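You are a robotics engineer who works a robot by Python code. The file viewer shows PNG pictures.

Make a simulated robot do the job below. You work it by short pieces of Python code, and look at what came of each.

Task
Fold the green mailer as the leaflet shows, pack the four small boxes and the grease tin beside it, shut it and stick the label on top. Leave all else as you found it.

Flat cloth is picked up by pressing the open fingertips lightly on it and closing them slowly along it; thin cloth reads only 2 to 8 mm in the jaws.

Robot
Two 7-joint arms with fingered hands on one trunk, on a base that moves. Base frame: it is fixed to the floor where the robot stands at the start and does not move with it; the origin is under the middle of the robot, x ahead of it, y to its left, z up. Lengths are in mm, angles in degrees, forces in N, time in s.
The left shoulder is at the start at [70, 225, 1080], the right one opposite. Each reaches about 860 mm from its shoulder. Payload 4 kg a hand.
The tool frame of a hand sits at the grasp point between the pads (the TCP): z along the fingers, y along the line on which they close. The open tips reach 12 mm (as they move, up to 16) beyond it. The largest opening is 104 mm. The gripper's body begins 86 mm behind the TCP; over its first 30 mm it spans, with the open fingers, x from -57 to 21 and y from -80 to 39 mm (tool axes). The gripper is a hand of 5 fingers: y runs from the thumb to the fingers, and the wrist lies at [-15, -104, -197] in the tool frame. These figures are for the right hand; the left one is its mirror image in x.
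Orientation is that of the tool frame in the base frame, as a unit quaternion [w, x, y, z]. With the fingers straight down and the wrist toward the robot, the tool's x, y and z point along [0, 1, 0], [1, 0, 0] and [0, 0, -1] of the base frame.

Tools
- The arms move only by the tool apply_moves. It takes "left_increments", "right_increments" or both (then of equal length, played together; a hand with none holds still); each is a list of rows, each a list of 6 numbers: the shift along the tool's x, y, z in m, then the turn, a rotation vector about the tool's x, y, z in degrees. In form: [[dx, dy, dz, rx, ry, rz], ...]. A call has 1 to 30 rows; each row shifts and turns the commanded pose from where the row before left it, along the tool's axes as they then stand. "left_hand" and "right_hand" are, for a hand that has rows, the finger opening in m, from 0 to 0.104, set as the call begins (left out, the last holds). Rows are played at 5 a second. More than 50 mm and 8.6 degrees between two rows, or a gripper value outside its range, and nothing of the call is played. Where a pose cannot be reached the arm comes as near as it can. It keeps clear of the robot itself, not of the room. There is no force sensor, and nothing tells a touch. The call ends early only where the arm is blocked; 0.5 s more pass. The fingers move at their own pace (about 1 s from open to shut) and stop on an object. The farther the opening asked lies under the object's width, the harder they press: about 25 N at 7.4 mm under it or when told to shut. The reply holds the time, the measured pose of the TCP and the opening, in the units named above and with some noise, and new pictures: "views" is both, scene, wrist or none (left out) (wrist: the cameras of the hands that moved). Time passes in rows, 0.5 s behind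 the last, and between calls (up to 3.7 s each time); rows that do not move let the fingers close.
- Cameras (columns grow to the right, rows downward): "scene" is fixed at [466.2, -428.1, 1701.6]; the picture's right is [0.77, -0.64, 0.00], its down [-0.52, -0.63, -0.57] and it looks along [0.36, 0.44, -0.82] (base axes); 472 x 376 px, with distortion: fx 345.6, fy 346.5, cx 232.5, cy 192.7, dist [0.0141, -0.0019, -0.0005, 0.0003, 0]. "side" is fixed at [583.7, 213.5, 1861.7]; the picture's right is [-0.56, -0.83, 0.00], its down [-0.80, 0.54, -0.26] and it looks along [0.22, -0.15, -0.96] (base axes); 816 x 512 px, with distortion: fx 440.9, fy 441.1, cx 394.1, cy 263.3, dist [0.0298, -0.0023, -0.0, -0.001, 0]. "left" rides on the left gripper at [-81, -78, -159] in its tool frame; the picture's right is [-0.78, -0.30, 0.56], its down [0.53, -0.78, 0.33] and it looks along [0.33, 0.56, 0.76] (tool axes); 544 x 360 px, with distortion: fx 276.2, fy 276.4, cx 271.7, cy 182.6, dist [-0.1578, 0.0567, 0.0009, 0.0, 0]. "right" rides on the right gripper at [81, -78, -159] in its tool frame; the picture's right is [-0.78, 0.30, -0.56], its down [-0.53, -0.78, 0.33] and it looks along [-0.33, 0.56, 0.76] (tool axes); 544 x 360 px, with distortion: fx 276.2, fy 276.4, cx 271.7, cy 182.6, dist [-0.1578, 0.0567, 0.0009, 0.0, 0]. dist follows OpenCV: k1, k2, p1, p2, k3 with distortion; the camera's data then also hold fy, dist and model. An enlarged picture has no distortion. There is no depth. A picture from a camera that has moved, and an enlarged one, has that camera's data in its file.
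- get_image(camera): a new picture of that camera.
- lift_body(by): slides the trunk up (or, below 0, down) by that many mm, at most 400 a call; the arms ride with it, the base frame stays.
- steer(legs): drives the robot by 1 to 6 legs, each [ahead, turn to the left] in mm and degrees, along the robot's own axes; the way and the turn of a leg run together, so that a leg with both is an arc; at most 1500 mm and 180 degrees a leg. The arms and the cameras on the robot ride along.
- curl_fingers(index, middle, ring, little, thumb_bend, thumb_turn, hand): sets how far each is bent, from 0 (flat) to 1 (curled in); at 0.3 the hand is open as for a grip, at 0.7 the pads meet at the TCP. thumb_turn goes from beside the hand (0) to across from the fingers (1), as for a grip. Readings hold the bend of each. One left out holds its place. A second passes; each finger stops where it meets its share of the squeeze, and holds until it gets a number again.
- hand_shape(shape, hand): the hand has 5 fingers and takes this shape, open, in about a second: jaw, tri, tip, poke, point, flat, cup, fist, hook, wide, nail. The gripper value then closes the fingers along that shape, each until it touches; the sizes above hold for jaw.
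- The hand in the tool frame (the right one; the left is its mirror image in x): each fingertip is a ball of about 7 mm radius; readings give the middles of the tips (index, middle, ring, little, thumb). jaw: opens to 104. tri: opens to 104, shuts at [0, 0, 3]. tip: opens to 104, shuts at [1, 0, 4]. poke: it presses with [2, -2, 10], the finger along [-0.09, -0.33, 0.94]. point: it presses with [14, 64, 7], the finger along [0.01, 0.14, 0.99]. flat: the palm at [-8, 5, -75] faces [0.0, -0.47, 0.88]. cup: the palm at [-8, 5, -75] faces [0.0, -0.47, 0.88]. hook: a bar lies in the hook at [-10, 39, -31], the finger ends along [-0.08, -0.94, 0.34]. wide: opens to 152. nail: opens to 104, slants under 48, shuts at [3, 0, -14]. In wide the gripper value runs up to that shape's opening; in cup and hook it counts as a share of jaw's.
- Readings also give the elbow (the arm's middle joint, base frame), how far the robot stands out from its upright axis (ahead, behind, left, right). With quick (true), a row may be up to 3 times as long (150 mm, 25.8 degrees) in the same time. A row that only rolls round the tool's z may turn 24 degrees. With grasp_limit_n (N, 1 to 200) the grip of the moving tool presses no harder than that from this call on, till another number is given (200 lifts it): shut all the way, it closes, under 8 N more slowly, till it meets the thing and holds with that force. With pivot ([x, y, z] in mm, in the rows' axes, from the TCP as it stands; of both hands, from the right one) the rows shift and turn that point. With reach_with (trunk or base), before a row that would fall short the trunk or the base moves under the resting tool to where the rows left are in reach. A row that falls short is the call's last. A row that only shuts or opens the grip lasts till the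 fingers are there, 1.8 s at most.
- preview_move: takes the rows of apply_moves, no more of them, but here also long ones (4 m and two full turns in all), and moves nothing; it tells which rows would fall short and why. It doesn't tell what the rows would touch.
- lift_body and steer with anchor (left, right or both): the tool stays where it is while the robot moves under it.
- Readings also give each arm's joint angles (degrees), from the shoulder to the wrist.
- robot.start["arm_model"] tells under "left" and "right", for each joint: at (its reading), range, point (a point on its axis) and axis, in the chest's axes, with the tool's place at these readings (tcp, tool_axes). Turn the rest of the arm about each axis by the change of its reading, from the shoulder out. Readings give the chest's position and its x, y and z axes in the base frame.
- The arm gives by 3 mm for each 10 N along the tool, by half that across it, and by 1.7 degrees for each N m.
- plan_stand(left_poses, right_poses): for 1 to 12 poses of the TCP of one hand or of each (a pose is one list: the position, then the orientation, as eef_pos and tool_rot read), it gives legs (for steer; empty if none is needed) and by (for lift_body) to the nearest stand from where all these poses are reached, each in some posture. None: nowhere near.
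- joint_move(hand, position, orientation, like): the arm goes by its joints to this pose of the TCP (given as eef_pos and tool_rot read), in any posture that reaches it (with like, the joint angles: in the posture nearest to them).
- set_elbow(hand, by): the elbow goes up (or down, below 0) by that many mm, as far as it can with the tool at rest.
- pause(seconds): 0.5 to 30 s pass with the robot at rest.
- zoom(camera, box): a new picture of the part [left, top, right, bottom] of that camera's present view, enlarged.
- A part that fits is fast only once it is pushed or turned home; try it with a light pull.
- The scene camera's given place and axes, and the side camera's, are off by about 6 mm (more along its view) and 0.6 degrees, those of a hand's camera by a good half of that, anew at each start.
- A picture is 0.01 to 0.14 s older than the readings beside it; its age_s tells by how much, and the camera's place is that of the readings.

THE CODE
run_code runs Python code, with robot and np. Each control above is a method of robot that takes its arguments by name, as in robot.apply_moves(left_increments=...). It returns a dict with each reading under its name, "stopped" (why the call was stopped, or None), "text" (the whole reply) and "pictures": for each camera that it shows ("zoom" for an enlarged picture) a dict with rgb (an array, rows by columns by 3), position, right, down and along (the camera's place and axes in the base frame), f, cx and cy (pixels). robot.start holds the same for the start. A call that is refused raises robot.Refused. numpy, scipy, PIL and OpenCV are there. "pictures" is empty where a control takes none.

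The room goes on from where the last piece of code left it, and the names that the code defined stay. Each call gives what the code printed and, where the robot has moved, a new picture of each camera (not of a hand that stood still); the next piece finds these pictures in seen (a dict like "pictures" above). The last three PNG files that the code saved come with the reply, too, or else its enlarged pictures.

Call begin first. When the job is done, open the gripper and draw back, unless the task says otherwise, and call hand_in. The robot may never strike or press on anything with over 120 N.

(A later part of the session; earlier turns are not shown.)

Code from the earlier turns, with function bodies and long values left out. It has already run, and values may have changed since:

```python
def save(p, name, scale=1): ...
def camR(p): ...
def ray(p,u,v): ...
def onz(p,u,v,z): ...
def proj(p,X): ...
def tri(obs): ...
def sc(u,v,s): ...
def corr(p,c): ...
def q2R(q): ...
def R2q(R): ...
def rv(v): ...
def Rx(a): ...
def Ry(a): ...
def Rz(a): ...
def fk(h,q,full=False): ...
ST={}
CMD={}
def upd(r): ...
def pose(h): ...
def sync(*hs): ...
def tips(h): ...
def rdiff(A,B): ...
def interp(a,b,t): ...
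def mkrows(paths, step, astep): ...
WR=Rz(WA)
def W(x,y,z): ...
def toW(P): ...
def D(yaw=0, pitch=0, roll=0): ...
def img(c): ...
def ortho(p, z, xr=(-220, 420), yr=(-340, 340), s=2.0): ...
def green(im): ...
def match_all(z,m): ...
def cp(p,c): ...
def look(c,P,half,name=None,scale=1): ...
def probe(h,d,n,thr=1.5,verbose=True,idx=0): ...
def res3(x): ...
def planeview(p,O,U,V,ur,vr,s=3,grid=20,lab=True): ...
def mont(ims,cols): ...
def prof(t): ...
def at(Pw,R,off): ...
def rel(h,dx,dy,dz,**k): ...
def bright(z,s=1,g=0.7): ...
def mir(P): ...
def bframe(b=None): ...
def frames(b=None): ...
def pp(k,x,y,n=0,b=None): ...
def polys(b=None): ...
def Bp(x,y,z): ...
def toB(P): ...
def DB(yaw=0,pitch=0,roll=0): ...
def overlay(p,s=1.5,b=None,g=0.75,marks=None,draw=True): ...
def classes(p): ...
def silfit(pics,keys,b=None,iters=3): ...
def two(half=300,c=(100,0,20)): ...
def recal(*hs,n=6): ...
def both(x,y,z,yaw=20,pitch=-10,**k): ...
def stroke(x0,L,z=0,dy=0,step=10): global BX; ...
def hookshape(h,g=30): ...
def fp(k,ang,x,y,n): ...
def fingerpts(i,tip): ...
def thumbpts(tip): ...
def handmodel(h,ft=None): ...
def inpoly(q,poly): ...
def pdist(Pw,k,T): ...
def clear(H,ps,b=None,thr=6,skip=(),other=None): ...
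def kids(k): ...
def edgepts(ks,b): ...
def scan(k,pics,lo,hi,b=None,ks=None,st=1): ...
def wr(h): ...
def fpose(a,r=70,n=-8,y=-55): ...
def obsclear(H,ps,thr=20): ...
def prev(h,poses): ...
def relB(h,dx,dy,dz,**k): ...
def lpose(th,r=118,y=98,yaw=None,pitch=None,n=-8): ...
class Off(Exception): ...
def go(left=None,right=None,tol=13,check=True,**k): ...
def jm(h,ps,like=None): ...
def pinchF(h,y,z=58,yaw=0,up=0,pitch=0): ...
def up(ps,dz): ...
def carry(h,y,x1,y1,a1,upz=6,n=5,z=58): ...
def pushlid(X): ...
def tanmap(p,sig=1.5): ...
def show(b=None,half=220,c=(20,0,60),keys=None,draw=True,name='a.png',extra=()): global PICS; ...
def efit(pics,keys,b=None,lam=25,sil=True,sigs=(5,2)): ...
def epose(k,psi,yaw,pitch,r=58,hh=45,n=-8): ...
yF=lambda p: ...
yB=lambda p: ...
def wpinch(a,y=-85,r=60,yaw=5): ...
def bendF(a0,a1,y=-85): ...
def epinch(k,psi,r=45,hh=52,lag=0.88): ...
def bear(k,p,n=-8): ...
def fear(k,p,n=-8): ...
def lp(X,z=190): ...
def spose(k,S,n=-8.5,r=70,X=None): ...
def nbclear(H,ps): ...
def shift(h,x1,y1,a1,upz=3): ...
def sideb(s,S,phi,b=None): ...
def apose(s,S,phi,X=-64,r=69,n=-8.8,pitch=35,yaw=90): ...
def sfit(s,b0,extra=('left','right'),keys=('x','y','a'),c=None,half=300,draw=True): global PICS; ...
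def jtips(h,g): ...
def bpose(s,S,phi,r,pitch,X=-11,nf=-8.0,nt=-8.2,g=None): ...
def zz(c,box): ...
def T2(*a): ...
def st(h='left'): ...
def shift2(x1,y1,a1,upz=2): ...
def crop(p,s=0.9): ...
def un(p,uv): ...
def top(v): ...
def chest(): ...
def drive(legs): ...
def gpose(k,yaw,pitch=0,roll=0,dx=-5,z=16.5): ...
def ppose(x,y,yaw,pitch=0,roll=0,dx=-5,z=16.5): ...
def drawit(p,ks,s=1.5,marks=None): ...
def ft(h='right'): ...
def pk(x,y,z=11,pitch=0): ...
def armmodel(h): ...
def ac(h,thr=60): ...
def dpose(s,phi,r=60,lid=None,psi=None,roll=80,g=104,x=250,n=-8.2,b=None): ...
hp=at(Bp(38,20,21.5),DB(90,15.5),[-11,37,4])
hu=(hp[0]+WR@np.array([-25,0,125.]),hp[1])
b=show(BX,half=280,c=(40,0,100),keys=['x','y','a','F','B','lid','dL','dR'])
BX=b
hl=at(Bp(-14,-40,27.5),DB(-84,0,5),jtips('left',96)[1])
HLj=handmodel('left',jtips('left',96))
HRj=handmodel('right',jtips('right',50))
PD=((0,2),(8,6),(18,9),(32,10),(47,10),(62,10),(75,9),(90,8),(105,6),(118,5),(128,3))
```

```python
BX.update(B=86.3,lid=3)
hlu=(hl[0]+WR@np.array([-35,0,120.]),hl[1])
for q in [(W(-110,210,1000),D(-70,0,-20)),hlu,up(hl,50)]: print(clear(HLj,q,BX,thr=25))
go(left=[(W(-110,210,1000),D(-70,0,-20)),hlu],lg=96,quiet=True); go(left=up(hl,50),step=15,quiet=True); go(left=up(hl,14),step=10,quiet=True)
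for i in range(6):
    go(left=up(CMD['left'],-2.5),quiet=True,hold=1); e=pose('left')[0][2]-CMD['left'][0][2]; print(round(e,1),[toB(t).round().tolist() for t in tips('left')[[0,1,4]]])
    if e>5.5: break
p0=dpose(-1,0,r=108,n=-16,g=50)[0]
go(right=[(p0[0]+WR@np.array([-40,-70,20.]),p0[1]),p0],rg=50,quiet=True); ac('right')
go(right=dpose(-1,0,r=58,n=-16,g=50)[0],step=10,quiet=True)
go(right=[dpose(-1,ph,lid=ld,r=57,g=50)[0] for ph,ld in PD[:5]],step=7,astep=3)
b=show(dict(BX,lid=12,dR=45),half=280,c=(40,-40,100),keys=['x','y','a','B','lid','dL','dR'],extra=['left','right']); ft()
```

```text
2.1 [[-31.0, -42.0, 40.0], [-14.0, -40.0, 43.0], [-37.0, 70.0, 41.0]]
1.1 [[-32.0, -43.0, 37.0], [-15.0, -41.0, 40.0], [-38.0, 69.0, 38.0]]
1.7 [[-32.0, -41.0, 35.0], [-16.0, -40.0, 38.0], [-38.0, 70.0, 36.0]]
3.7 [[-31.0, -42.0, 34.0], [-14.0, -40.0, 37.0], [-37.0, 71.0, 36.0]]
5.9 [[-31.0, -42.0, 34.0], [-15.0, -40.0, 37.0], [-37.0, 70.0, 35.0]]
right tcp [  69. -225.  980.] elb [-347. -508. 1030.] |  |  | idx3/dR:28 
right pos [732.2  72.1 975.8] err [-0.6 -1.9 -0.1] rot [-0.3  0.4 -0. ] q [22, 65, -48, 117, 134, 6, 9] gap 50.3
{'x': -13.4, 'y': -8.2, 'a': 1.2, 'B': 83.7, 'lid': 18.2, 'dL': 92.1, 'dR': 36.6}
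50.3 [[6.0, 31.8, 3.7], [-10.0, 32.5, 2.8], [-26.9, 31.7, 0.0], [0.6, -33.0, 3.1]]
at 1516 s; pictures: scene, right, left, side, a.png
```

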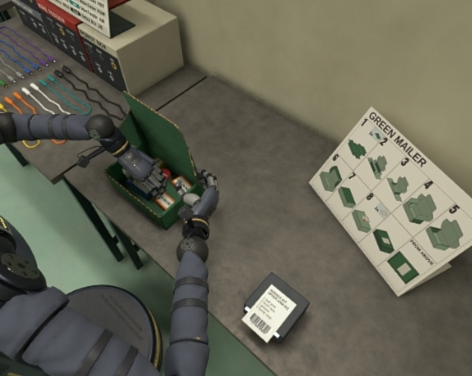

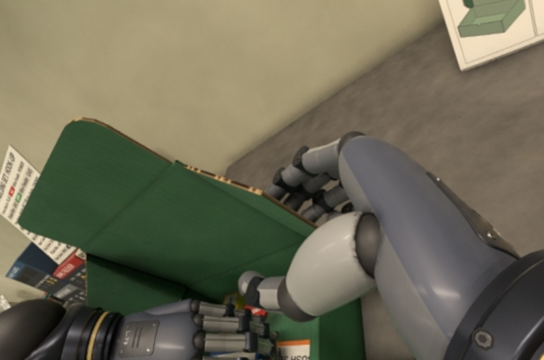

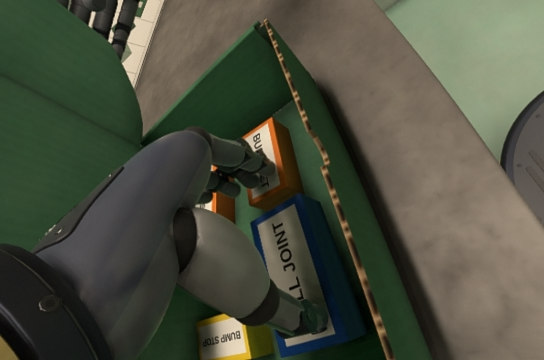

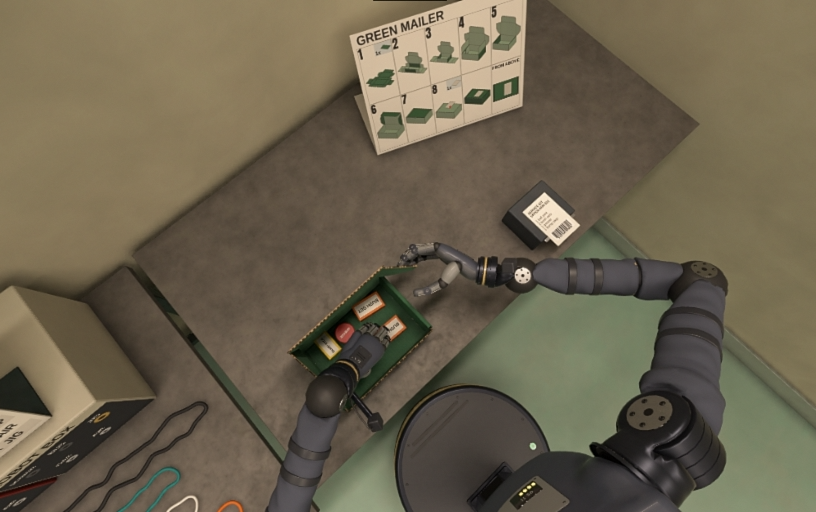

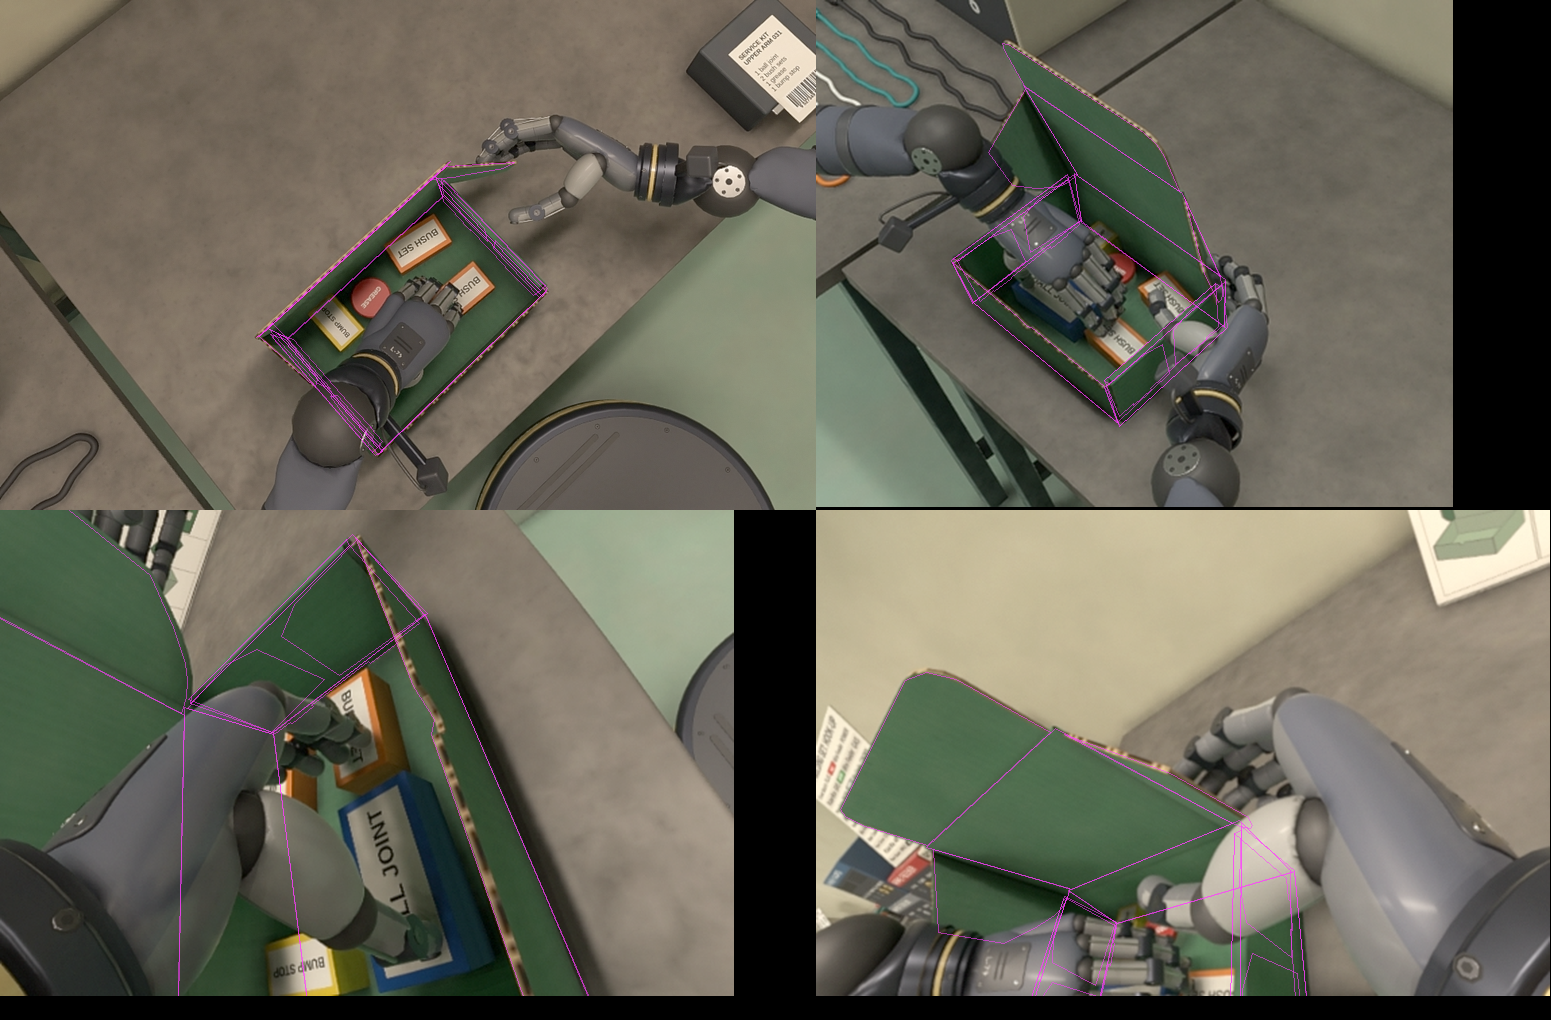

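```python
BX.update(x=-12,y=-8,a=1.2)
go(right=[dpose(-1,ph,lid=ld,r=56,g=50,n=-9.5)[0] for ph,ld in ((52,14),(65,14),(80,12),(95,10))],step=7,astep=3)
b=show(dict(BX,lid=11,dR=95),half=280,c=(40,-40,100),keys=['x','y','a','B','lid','dL','dR'],extra=['left','right']); ft()
```

```text
right pos [703.3 113.1 974.6] err [-0.6 -1.2  1. ] rot [-0.4  0.2 -0.2] q [27, 60, -62, 129, 146, 38, -8] gap 50.3
{'x': -15.0, 'y': -8.3, 'a': 0.7, 'B': 86.9, 'lid': 10.7, 'dL': 92.2, 'dR': 97.5}
50.3 [[6.2, 33.6, 3.7], [-10.9, 30.5, 3.7], [-26.7, 32.8, 0.5], [0.6, -33.0, 3.1]]
at 1521 s; pictures: scene, right, side, a.png
```

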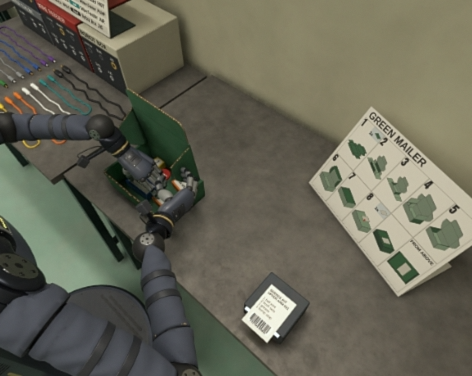

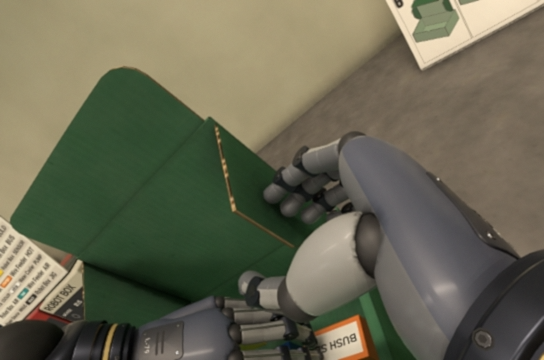

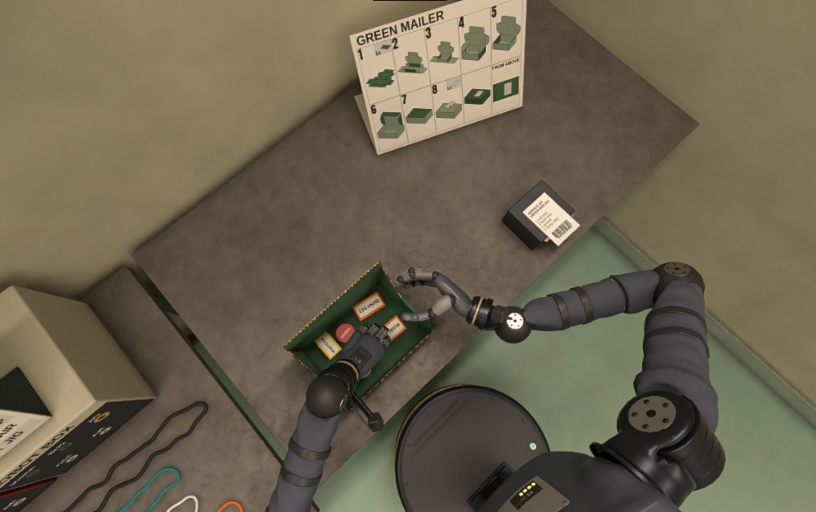

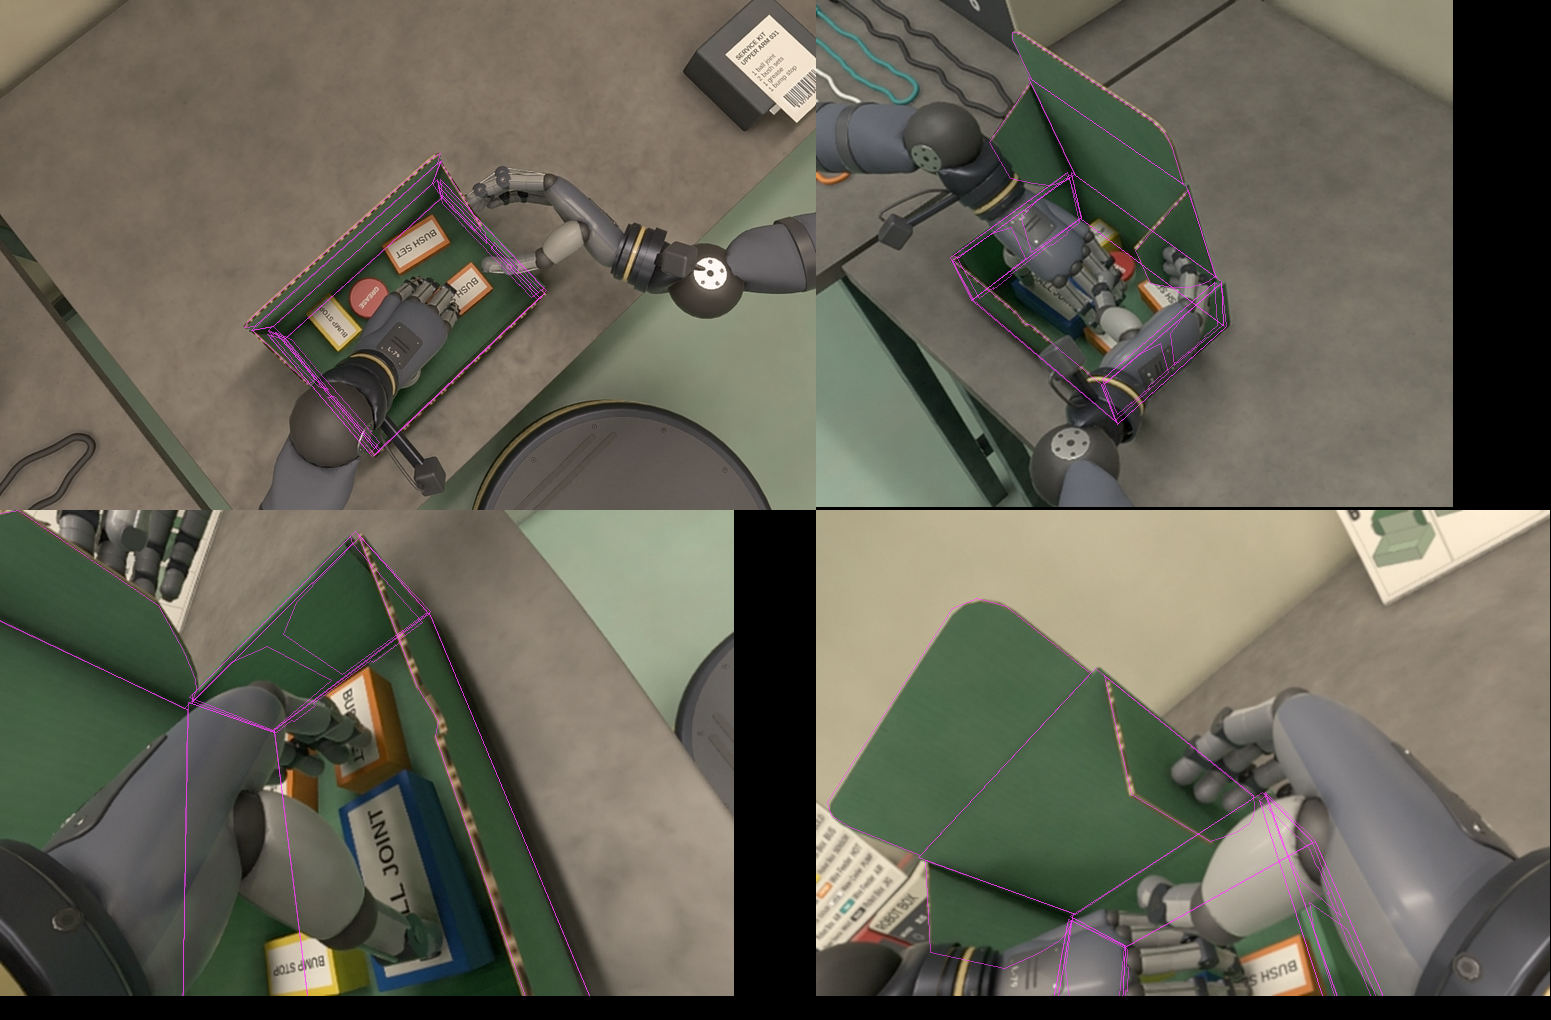

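```python
BX.update(x=-14,y=-8.2,a=0.8)
go(right=[dpose(-1,ph,lid=ld,r=55,g=50,n=-10)[0] for ph,ld in ((108,8),(120,6),(131,4))],step=7,astep=3,hold=3)
b=show(dict(BX,lid=4,dR=130),half=280,c=(40,-40,100),keys=['x','y','a','B','lid','dL','dR'],extra=['left','right']); ft()
go(right=[dpose(-1,ph,lid=ld,r=57,n=-12,g=50)[0] for ph,ld in ((115,4),(100,4),(85,4),(65,4))],step=9,astep=4,quiet=True)
upd(robot.pause(seconds=1))
b=show(dict(BX,lid=4,dR=95),half=280,c=(40,-40,100),keys=['x','y','a','B','lid','dL','dR'],extra=['left','right'])
```

```text
right pos [713.4 154.3 979.6] err [-1.5 -0.5 -0.5] rot [ 0.   0.4 -0.3] q [28, 45, -65, 129, 148, 59, -18] gap 48.9
{'x': -14.3, 'y': -7.9, 'a': 1.1, 'B': 87.3, 'lid': 1.0, 'dL': 92.6, 'dR': 132.6}
48.9 [[5.5, 30.7, 4.7], [-10.9, 30.5, 3.7], [-26.7, 32.8, 0.5], [0.6, -33.0, 3.1]]
{'x': -14.2, 'y': -8.2, 'a': 0.9, 'B': 85.3, 'lid': 5.4, 'dL': 92.5, 'dR': 95.2}
at 1531 s; pictures: scene, right, side, a.png
```

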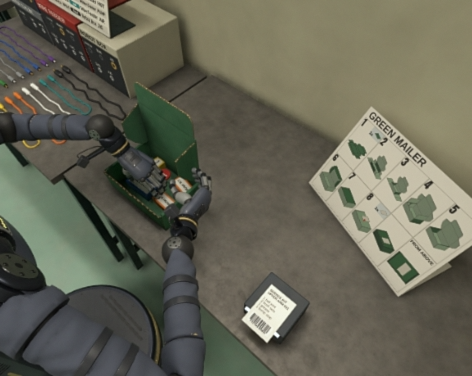

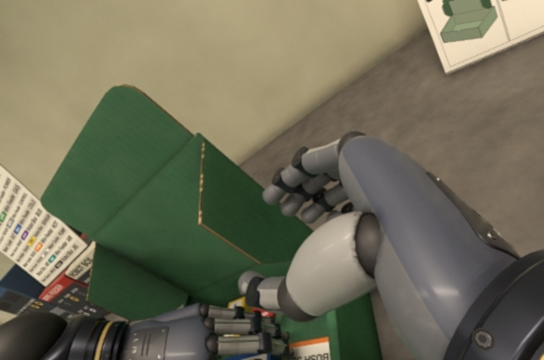

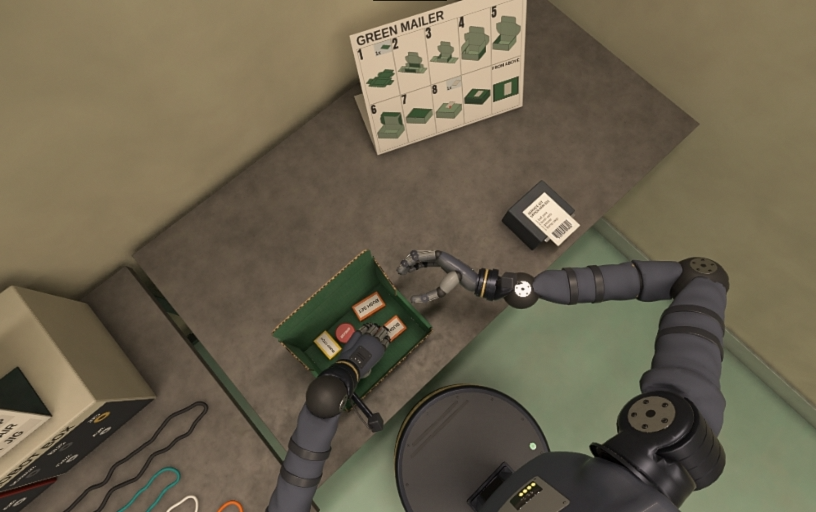

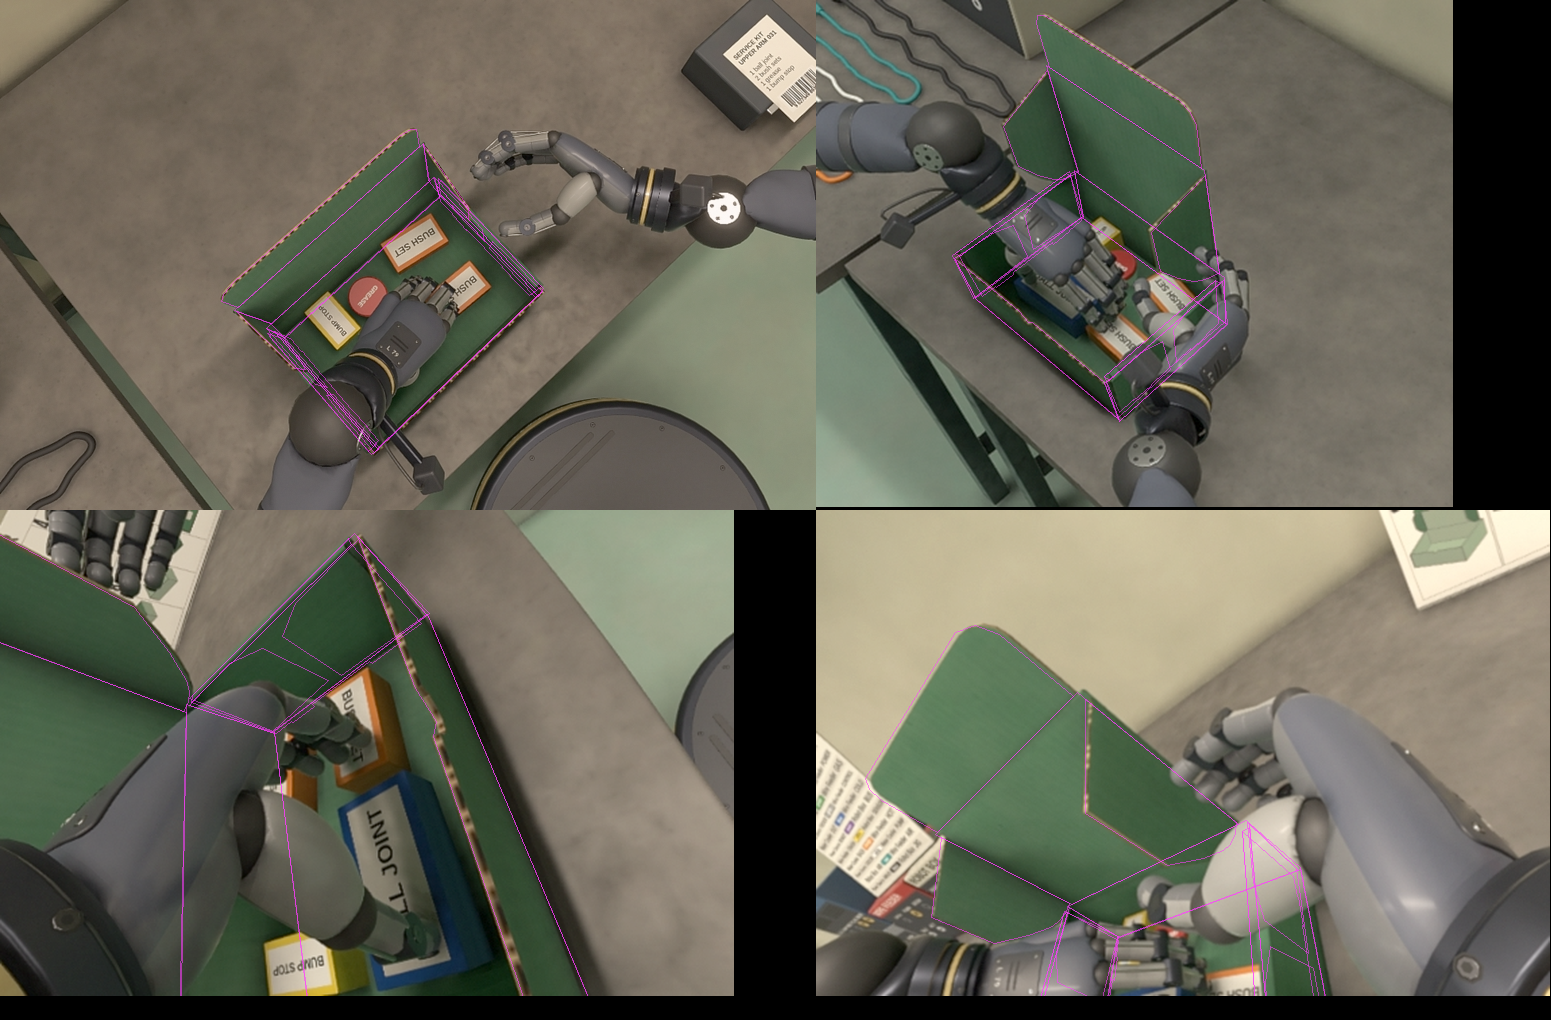

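```python
BX.update(B=86.3,lid=4.4,dL=93,dR=95)
go(right=[(CMD['right'][0]+WR@np.array([-10,-90,30.]),CMD['right'][1])],quiet=True)
go(left=up(CMD['left'],20),step=8,quiet=True); go(left=[up(hl,50),hlu],step=15,quiet=True); go(left=(W(-130,170,1010),D(-50,25)),quiet=True)
upd(robot.hand_shape(shape='point',hand='left')); print(ST['left_fingertips'])
b=show(BX,half=280,c=(40,0,100),keys=['x','y','a','F','B','lid','dL','dR','T'],extra=['left','right']); 
BX.update(x=b['x'],y=b['y'],a=b['a'],lid=b['lid']+b['B']-86.3)
HLp=handmodel('left'); TL=np.array(ST['left_fingertips'][0]); HRj=handmodel('right',jtips('right',50))
def supp(lid,n=7.2,x=313,y=45,yaw=-12,pitch=73): return at(pp('lid',x,y,n,dict(BX,lid=lid)),DB(yaw,pitch),TL)
def tpose(phi,lid,r=58,n=-8.2,y=-10,pitch=None,g=50,yaw=0):
    bb=dict(BX,lid=lid,T=phi); pitch=np.interp(phi,[0,60,100,140],[10,15,25,45]) if pitch is None else pitch
    return at(pp('T',329.5+r,y,n,bb),DB(yaw,pitch),jtips('right',g)[1]),bb
sp=supp(6)
for ph in (0,20,40,60,75,90,110,125,140):
    ps,bb=tpose(ph,6); print(ph,clear(HRj,ps,bb,thr=6,other=(HLp,sp) if ph<80 else None),'| L',clear(HLp,sp,bb,thr=15) if ph<95 else '')
print(prev('left',[supp(6,n=110),sp]).split('\n')[0][:300])
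p0=tpose(0,4,r=110,n=-18)[0]
print(prev('right',[(W(-40,-250,1100),D(20,10,40)),(p0[0]+WR@np.array([-20,-150,10.]),p0[1]),p0]+[tpose(ph,6)[0] for ph in (0,20,40,60,75,90,110,125,140)]).split('\n')[0][:300])
```

```text
Traceback (most recent call last):
  File "code171", line 3, in <module>
    go(left=up(CMD['left'],20),step=8,quiet=True); go(left=[up(hl,50),hlu],step=15,quiet=True); go(left=(W(-130,170,1010),D(-50,25)),quiet=True)
                                                                                                ~~^^^^^^^^^^^^^^^^^^^^^^^^^^^^^^^^^^^^^^^^^^^^^^
  File "code59", line 13, in go
    if 'fall short' in t: raise Off('preview: '+t[:400])
                          ^^^^^^^^^^^^^^^^^^^^^^^^^^^^^^
Off: preview: left hand would fall short: row 1 (row 1: joint 4, 7 at its end (1 is at the shoulder); short by 10.0 mm and 2.0 degrees; the last pose is in reach with the trunk moved by 50.0 mm; with reach_with the robot looks for a place from which the rows are in reach)
left fingertips at the last pose, as now bent (base frame): [[582.0, 342.0, 1033.0], [593.0, 355.0, 1032.0], [604.0, 368.0, 1035.0], [606.0,
at 1537 s; pictures: scene, right, left, side
```

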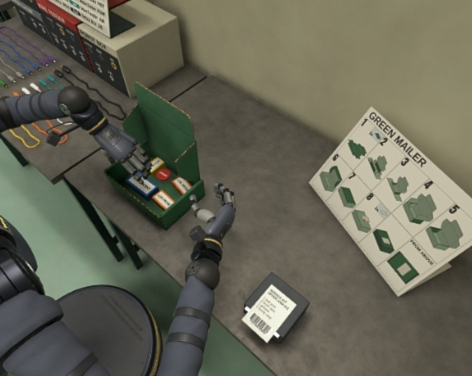

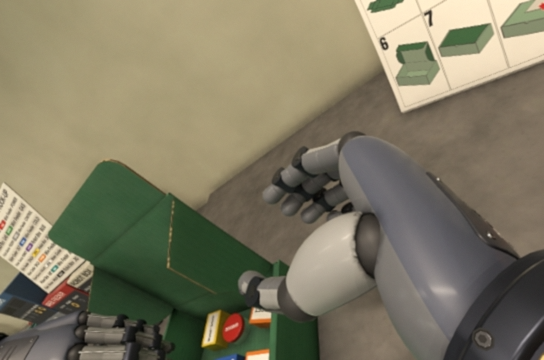

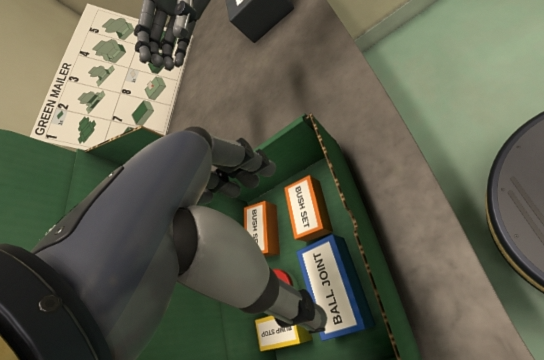

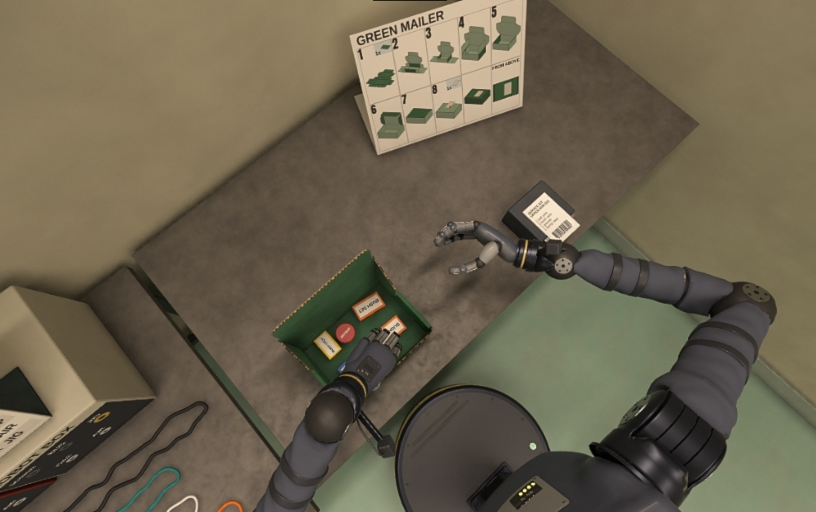

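```python
print([toB(t).round().tolist() for t in tips('left')])
drive([[-140,0]])
go(left=(W(-200,120,1000),D(-50,30)),quiet=True)
upd(robot.hand_shape(shape='point',hand='left')); print(ST['left_fingertips'])
b=show(BX,half=280,c=(40,0,100),keys=['x','y','a','F','B','lid','dL','dR','T'],extra=['left','right']); 
BX.update(x=b['x'],y=b['y'],a=b['a'],lid=b['lid']+b['B']-86.3)
HLp=handmodel('left'); TL=np.array(ST['left_fingertips'][0]); HRj=handmodel('right',jtips('right',50))
def supp(lid,n=7.2,x=313,y=45,yaw=-12,pitch=73): return at(pp('lid',x,y,n,dict(BX,lid=lid)),DB(yaw,pitch),TL)
def tpose(phi,lid,r=58,n=-8.2,y=-10,pitch=None,g=50,yaw=0):
    bb=dict(BX,lid=lid,T=phi); pitch=np.interp(phi,[0,60,100,140],[10,15,25,45]) if pitch is None else pitch
    return at(pp('T',329.5+r,y,n,bb),DB(yaw,pitch),jtips('right',g)[1]),bb
sp=supp(6)
for ph in (0,20,40,60,75,90,110,125,140):
    ps,bb=tpose(ph,6); print(ph,clear(HRj,ps,bb,thr=6,other=(HLp,sp) if ph<80 else None),'| L',clear(HLp,sp,bb,thr=15) if ph<95 else '')
print(prev('left',[supp(6,n=110),sp]).split('\n')[0][:300])
p0=tpose(0,4,r=110,n=-18)[0]
print(prev('right',[(W(-100,-250,1100),D(20,10,40)),(p0[0]+WR@np.array([-20,-150,10.]),p0[1]),p0]+[tpose(ph,6)[0] for ph in (0,20,40,60,75,90,110,125,140)]).split('\n')[0][:300])
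```

```text
[[-62.0, -41.0, 148.0], [-45.0, -39.0, 150.0], [-28.0, -37.0, 154.0], [-16.0, -32.0, 173.0], [-70.0, 70.0, 148.0]]
None [-649.5   -8.6 1189.6   -0.3]
recal left [ 0.1 -0.3  0.6 -0.  -0.  -0. ]
recal right [-1.6 -0.1  0.6 -0.1  0.1 -0.2]
[[-13.7, 67.0, -2.4], [8.5, -7.5, -55.1], [24.7, -10.3, -58.7], [36.9, -10.5, -59.6], [-19.2, 34.1, -27.8]]
{'x': -13.2, 'y': -7.0, 'a': 0.9, 'F': 88.4, 'B': 91.7, 'lid': -6.0, 'dL': 92.8, 'dR': 94.9, 'T': 9.0}
0 lit3/T:-1 idx3/T:-0 mid3/T:-0 ring3/T:0 | L lit1/dL:-9 lit2/dL:-5 lit3/dL:-5 idx3/lid:-0 ring1/dL:2 palm/dL:7
20 idx3/T:-0 mid3/T:-0 ring3/T:2 lit3/T:5 | L lit1/dL:-9 lit2/dL:-5 lit3/dL:-5 idx3/lid:-0 ring1/dL:2 palm/dL:7
40 idx3/T:-0 mid3/T:-0 ring3/T:3 | L lit1/dL:-9 lit2/dL:-5 lit3/dL:-5 idx3/lid:-0 ring1/dL:2 palm/dL:7
60 idx3/T:-0 mid3/T:-0 ring3/T:4 | L lit1/dL:-9 lit2/dL:-5 lit3/dL:-5 idx3/lid:-0 ring1/dL:2 palm/dL:7
75 idx3/T:-0 mid3/T:-0 ring3/T:4 | L lit1/dL:-9 lit2/dL:-5 lit3/dL:-5 idx3/lid:-0 ring1/dL:2 palm/dL:7
90 idx3/T:-0 mid3/T:-0 ring3/T:4 | L lit1/dL:-9 lit2/dL:-5 lit3/dL:-5 idx1/T:-1 idx2/T:-1 idx3/lid:-0
110 idx3/T:-0 mid3/T:-0 ring3/T:4 | L 
125 idx3/T:-0 mid3/T:-0 ring3/T:4 | L 
140 idx3/T:-0 mid3/T:-0 ring3/T:4 | L 
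every row is in reach
every row is in reach
at 1547 s; pictures: scene, right, left, side, a.png
```

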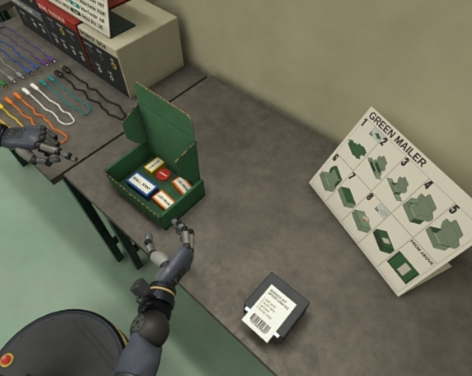

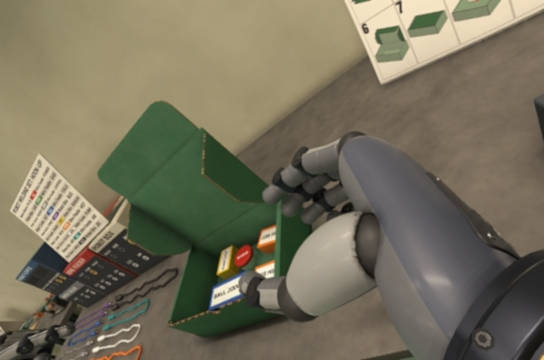

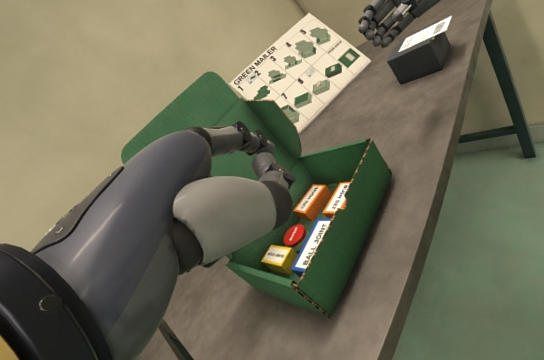

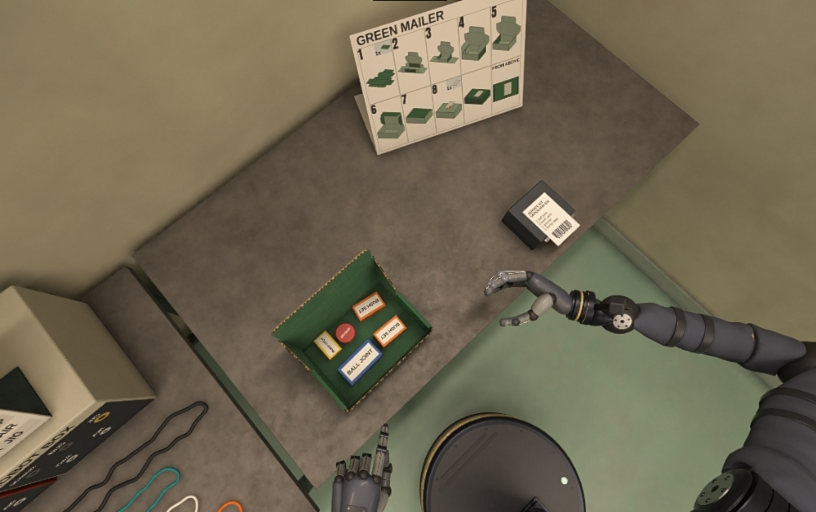

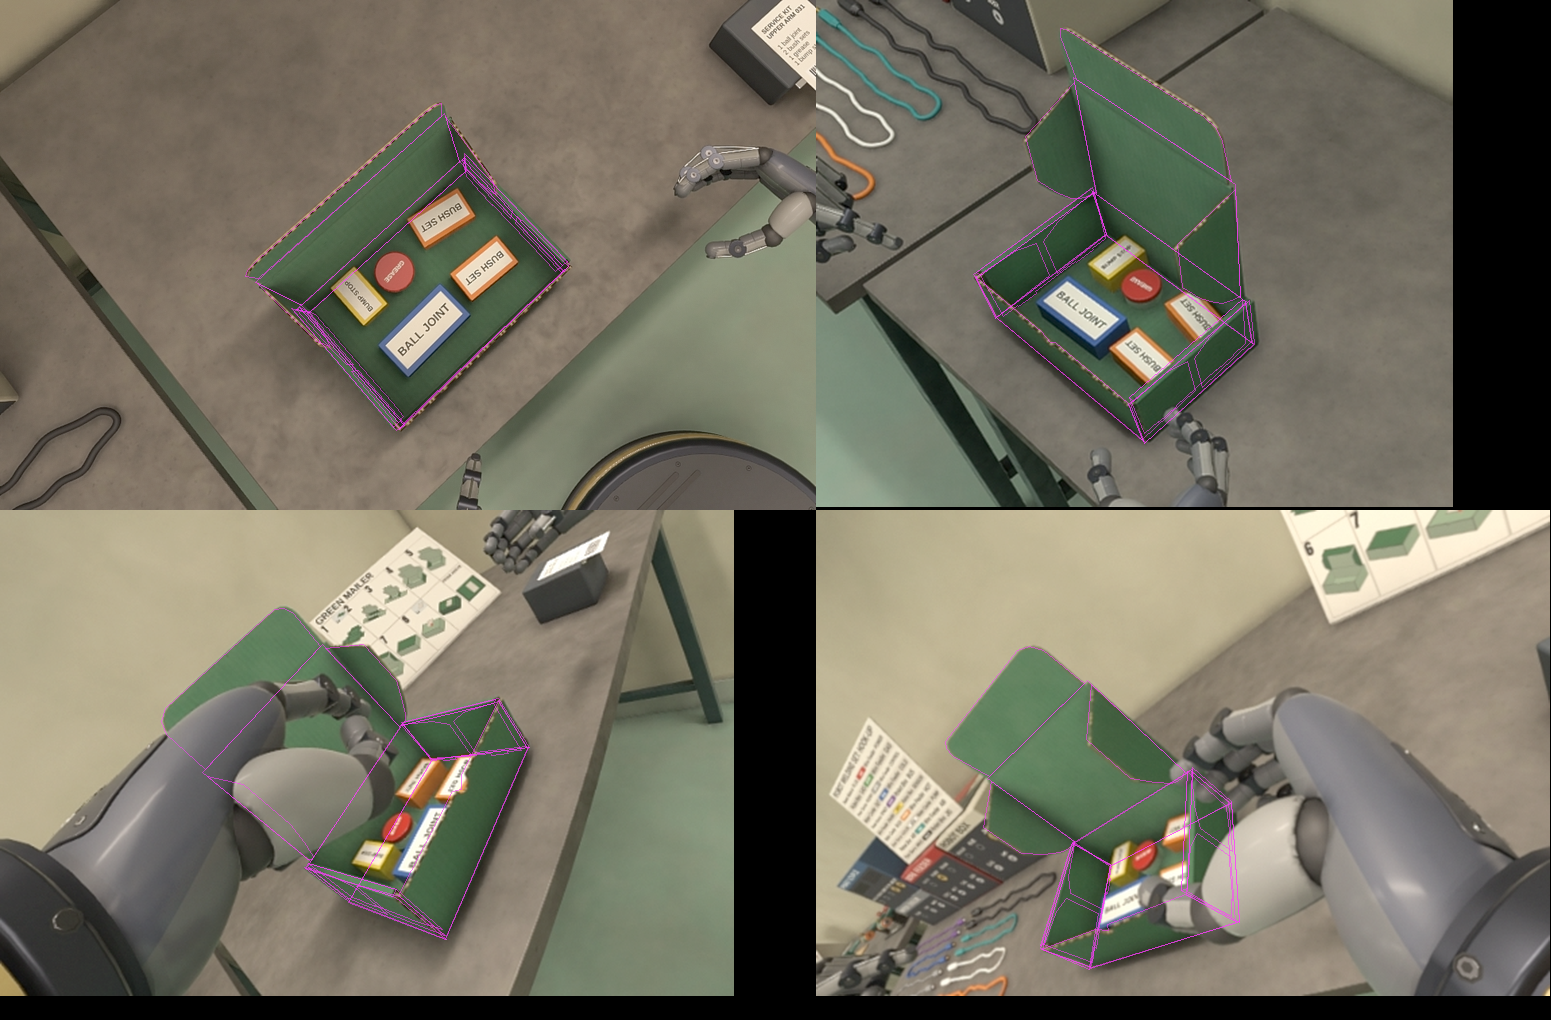

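```python
BX.update(x=-14,y=-7.6,a=0.9,B=86.3,lid=4.4,T=0)
def supp(lid,n=7.2,x=312,y=8,yaw=-8,pitch=74): return at(pp('lid',x,y,n,dict(BX,lid=lid)),DB(yaw,pitch),TL)
sp=supp(6)
for ph in (0,40,60,70,80):
    ps,bb=tpose(ph,6,y=-5); print(ph,clear(HRj,ps,bb,thr=3,other=(HLp,sp)),'| L',clear(HLp,sp,bb,thr=15))
p0=tpose(0,4,r=112,n=-18,y=-5)[0]
path=[(W(-120,-280,1080),D(20,10,40)),(p0[0]+WR@np.array([-20,-190,10.]),p0[1]),p0]
go(right=path,rg=50,quiet=True); ac('right')
go(left=[supp(6,n=150),supp(6,n=30)],quiet=True); go(left=supp(5),step=6); ac('left',30)
go(right=tpose(0,4,r=60,n=-17,y=-5)[0],step=10)
b=show(BX,half=280,c=(40,0,170),keys=['x','y','a','lid'],extra=['left','right'])
```

```text
0 lit3/T:-1 idx3/T:-0 mid3/T:-0 ring3/T:0 | L idx3/lid:-0 idx3/T:11 idx2/lid:15
40 idx3/T:-0 mid3/T:-0 ring3/T:3 | L idx3/lid:-0 idx3/T:12 idx2/lid:15
60 idx3/T:-0 mid3/T:-0 | L idx3/lid:-0 idx3/T:12 idx2/T:13 idx2/lid:15
70 idx3/T:-0 mid3/T:-0 idx3/other:idx1:22 | L idx3/lid:-0 idx2/T:10 idx3/T:10 idx2/lid:15
80 idx3/T:-0 mid3/T:-0 idx3/other:idx1:13 | L idx3/lid:-0 idx2/T:7 idx3/T:7 idx1/T:9 idx2/lid:15
right tcp [  58.   -1. 1157.] elb [-251. -241. 1203.] |  |  |  
Traceback (most recent call last):
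  File "code173", line 9, in <module>
    go(left=[supp(6,n=150),supp(6,n=30)],quiet=True); go(left=supp(5),step=6); ac('left',30)
    ~~^^^^^^^^^^^^^^^^^^^^^^^^^^^^^^^^^^^^^^^^^^^^^^
  File "code59", line 13, in go
    if 'fall short' in t: raise Off('preview: '+t[:400])
                          ^^^^^^^^^^^^^^^^^^^^^^^^^^^^^^
Off: preview: left hand would fall short: row 1, 2 (row 1: the arm would meet the robot's body; short by 23.0 mm and 9.0 degrees; another posture of the arm reaches the last pose; with reach_with the robot looks for a place from which the rows are in reach)
left fingertips at the last pose, as now bent (base frame): [[742.0, 238.0, 1025.0], [666.0, 259.0, 973.0], [661.0, 275.0, 973.0], [656.0, 287.0, 974.0], [7
at 1553 s; pictures: scene, right, side
```

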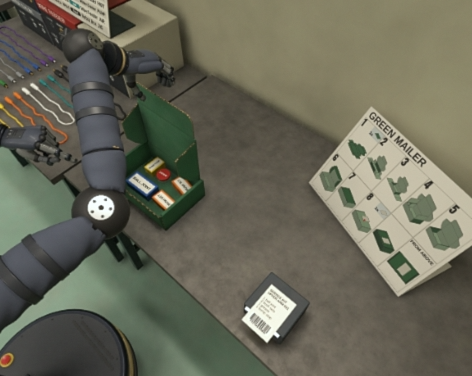

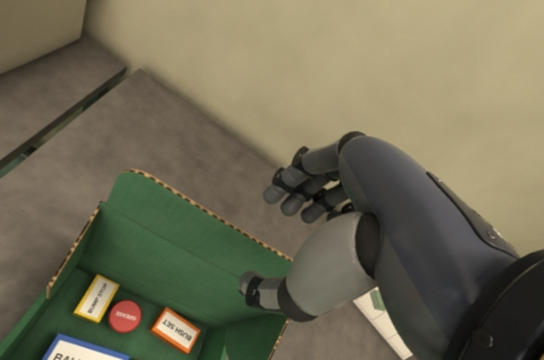

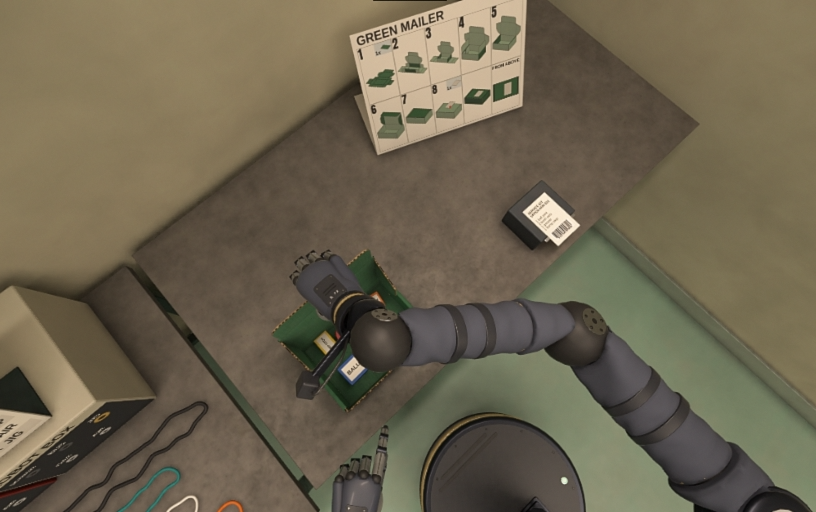

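```python
for yaw0,n0,y0,yaw1,y1 in [(-35,150,60,-8,8),(-30,130,45,-15,0),(-35,150,60,-22,-10)]:
    P=[supp(6,n=n0,y=y0,yaw=yaw0,pitch=65),supp(6,n=80,y=(y0+2*y1)/3,yaw=(yaw0+2*yaw1)/3,pitch=72),supp(6,y=y1,yaw=yaw1)]
    print(yaw1,prev('left',P+P[1::-1]).split('\n')[0][:200],[clear(HLp,q,dict(BX,lid=6),thr=14) for q in P])
```

```text
-8 every row is in reach ['', '', 'idx3/lid:-0 idx3/T:11']
-15 every row is in reach ['', '', 'idx3/lid:-0 idx3/T:11']
-22 every row is in reach ['', '', 'idx3/lid:-0 wrist/F:10 idx3/T:11 idx2/lid:14']
at 1553 s; pictures: scene, side
```

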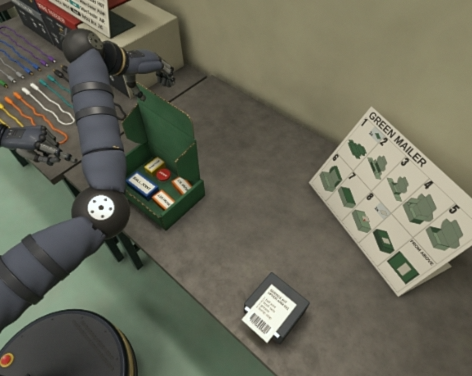

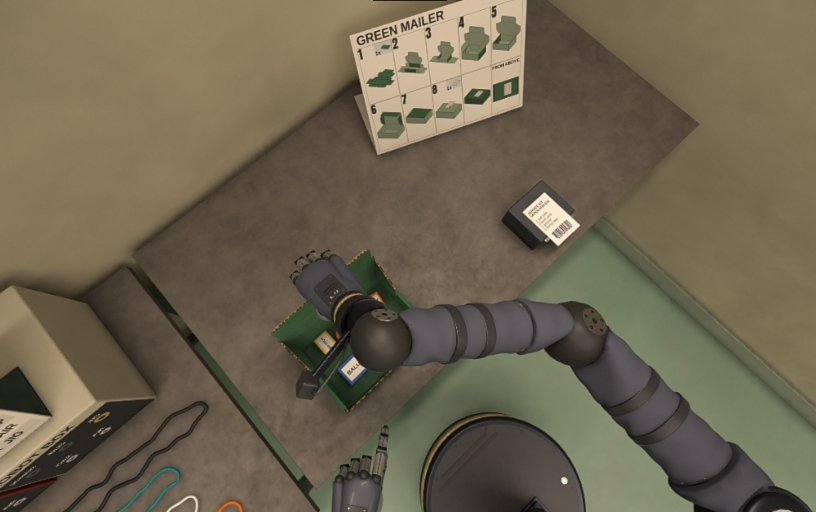

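```python
PS=[supp(6,n=150,y=60,yaw=-35,pitch=65),supp(6,n=80,y=25,yaw=-18,pitch=72)]
go(left=PS,quiet=True); go(left=supp(6,n=25,y=6,yaw=-10),step=15,quiet=True); go(left=supp(5.5,y=6,yaw=-10),step=6); ac('left',30)
go(right=tpose(0,4.4,r=60,n=-17,y=-5)[0],step=10)
b=show(BX,half=280,c=(40,0,170),keys=['x','y','a','lid'],extra=['left','right'])
```

```text
left pos [748.7 254.1 965.5] err [-0.   0.3  0. ] rot [0.1 0.2 0.2] q [23, 2, -31, 80, -110, -24, 118] gap 0.1
left tcp [ 50.  16. 966.] elb [-430.  220.  892.] | fore/F:28 |  | idx3/lid:2 idx3/T:16 idx2/lid:17 wrist/F:18 idx2/T:21 lit1/dL:29 
right pos [ 758.7  238.6 1106. ] err [ 0.  -0.3 -0.9] rot [ 0.1 -0.1 -0.2] q [86, 6, -65, 68, 38, -83, 52] gap 49.7
{'x': -12.0, 'y': -7.5, 'a': 0.3, 'lid': 4.4}
at 1560 s; pictures: scene, right, left, side, a.png
```

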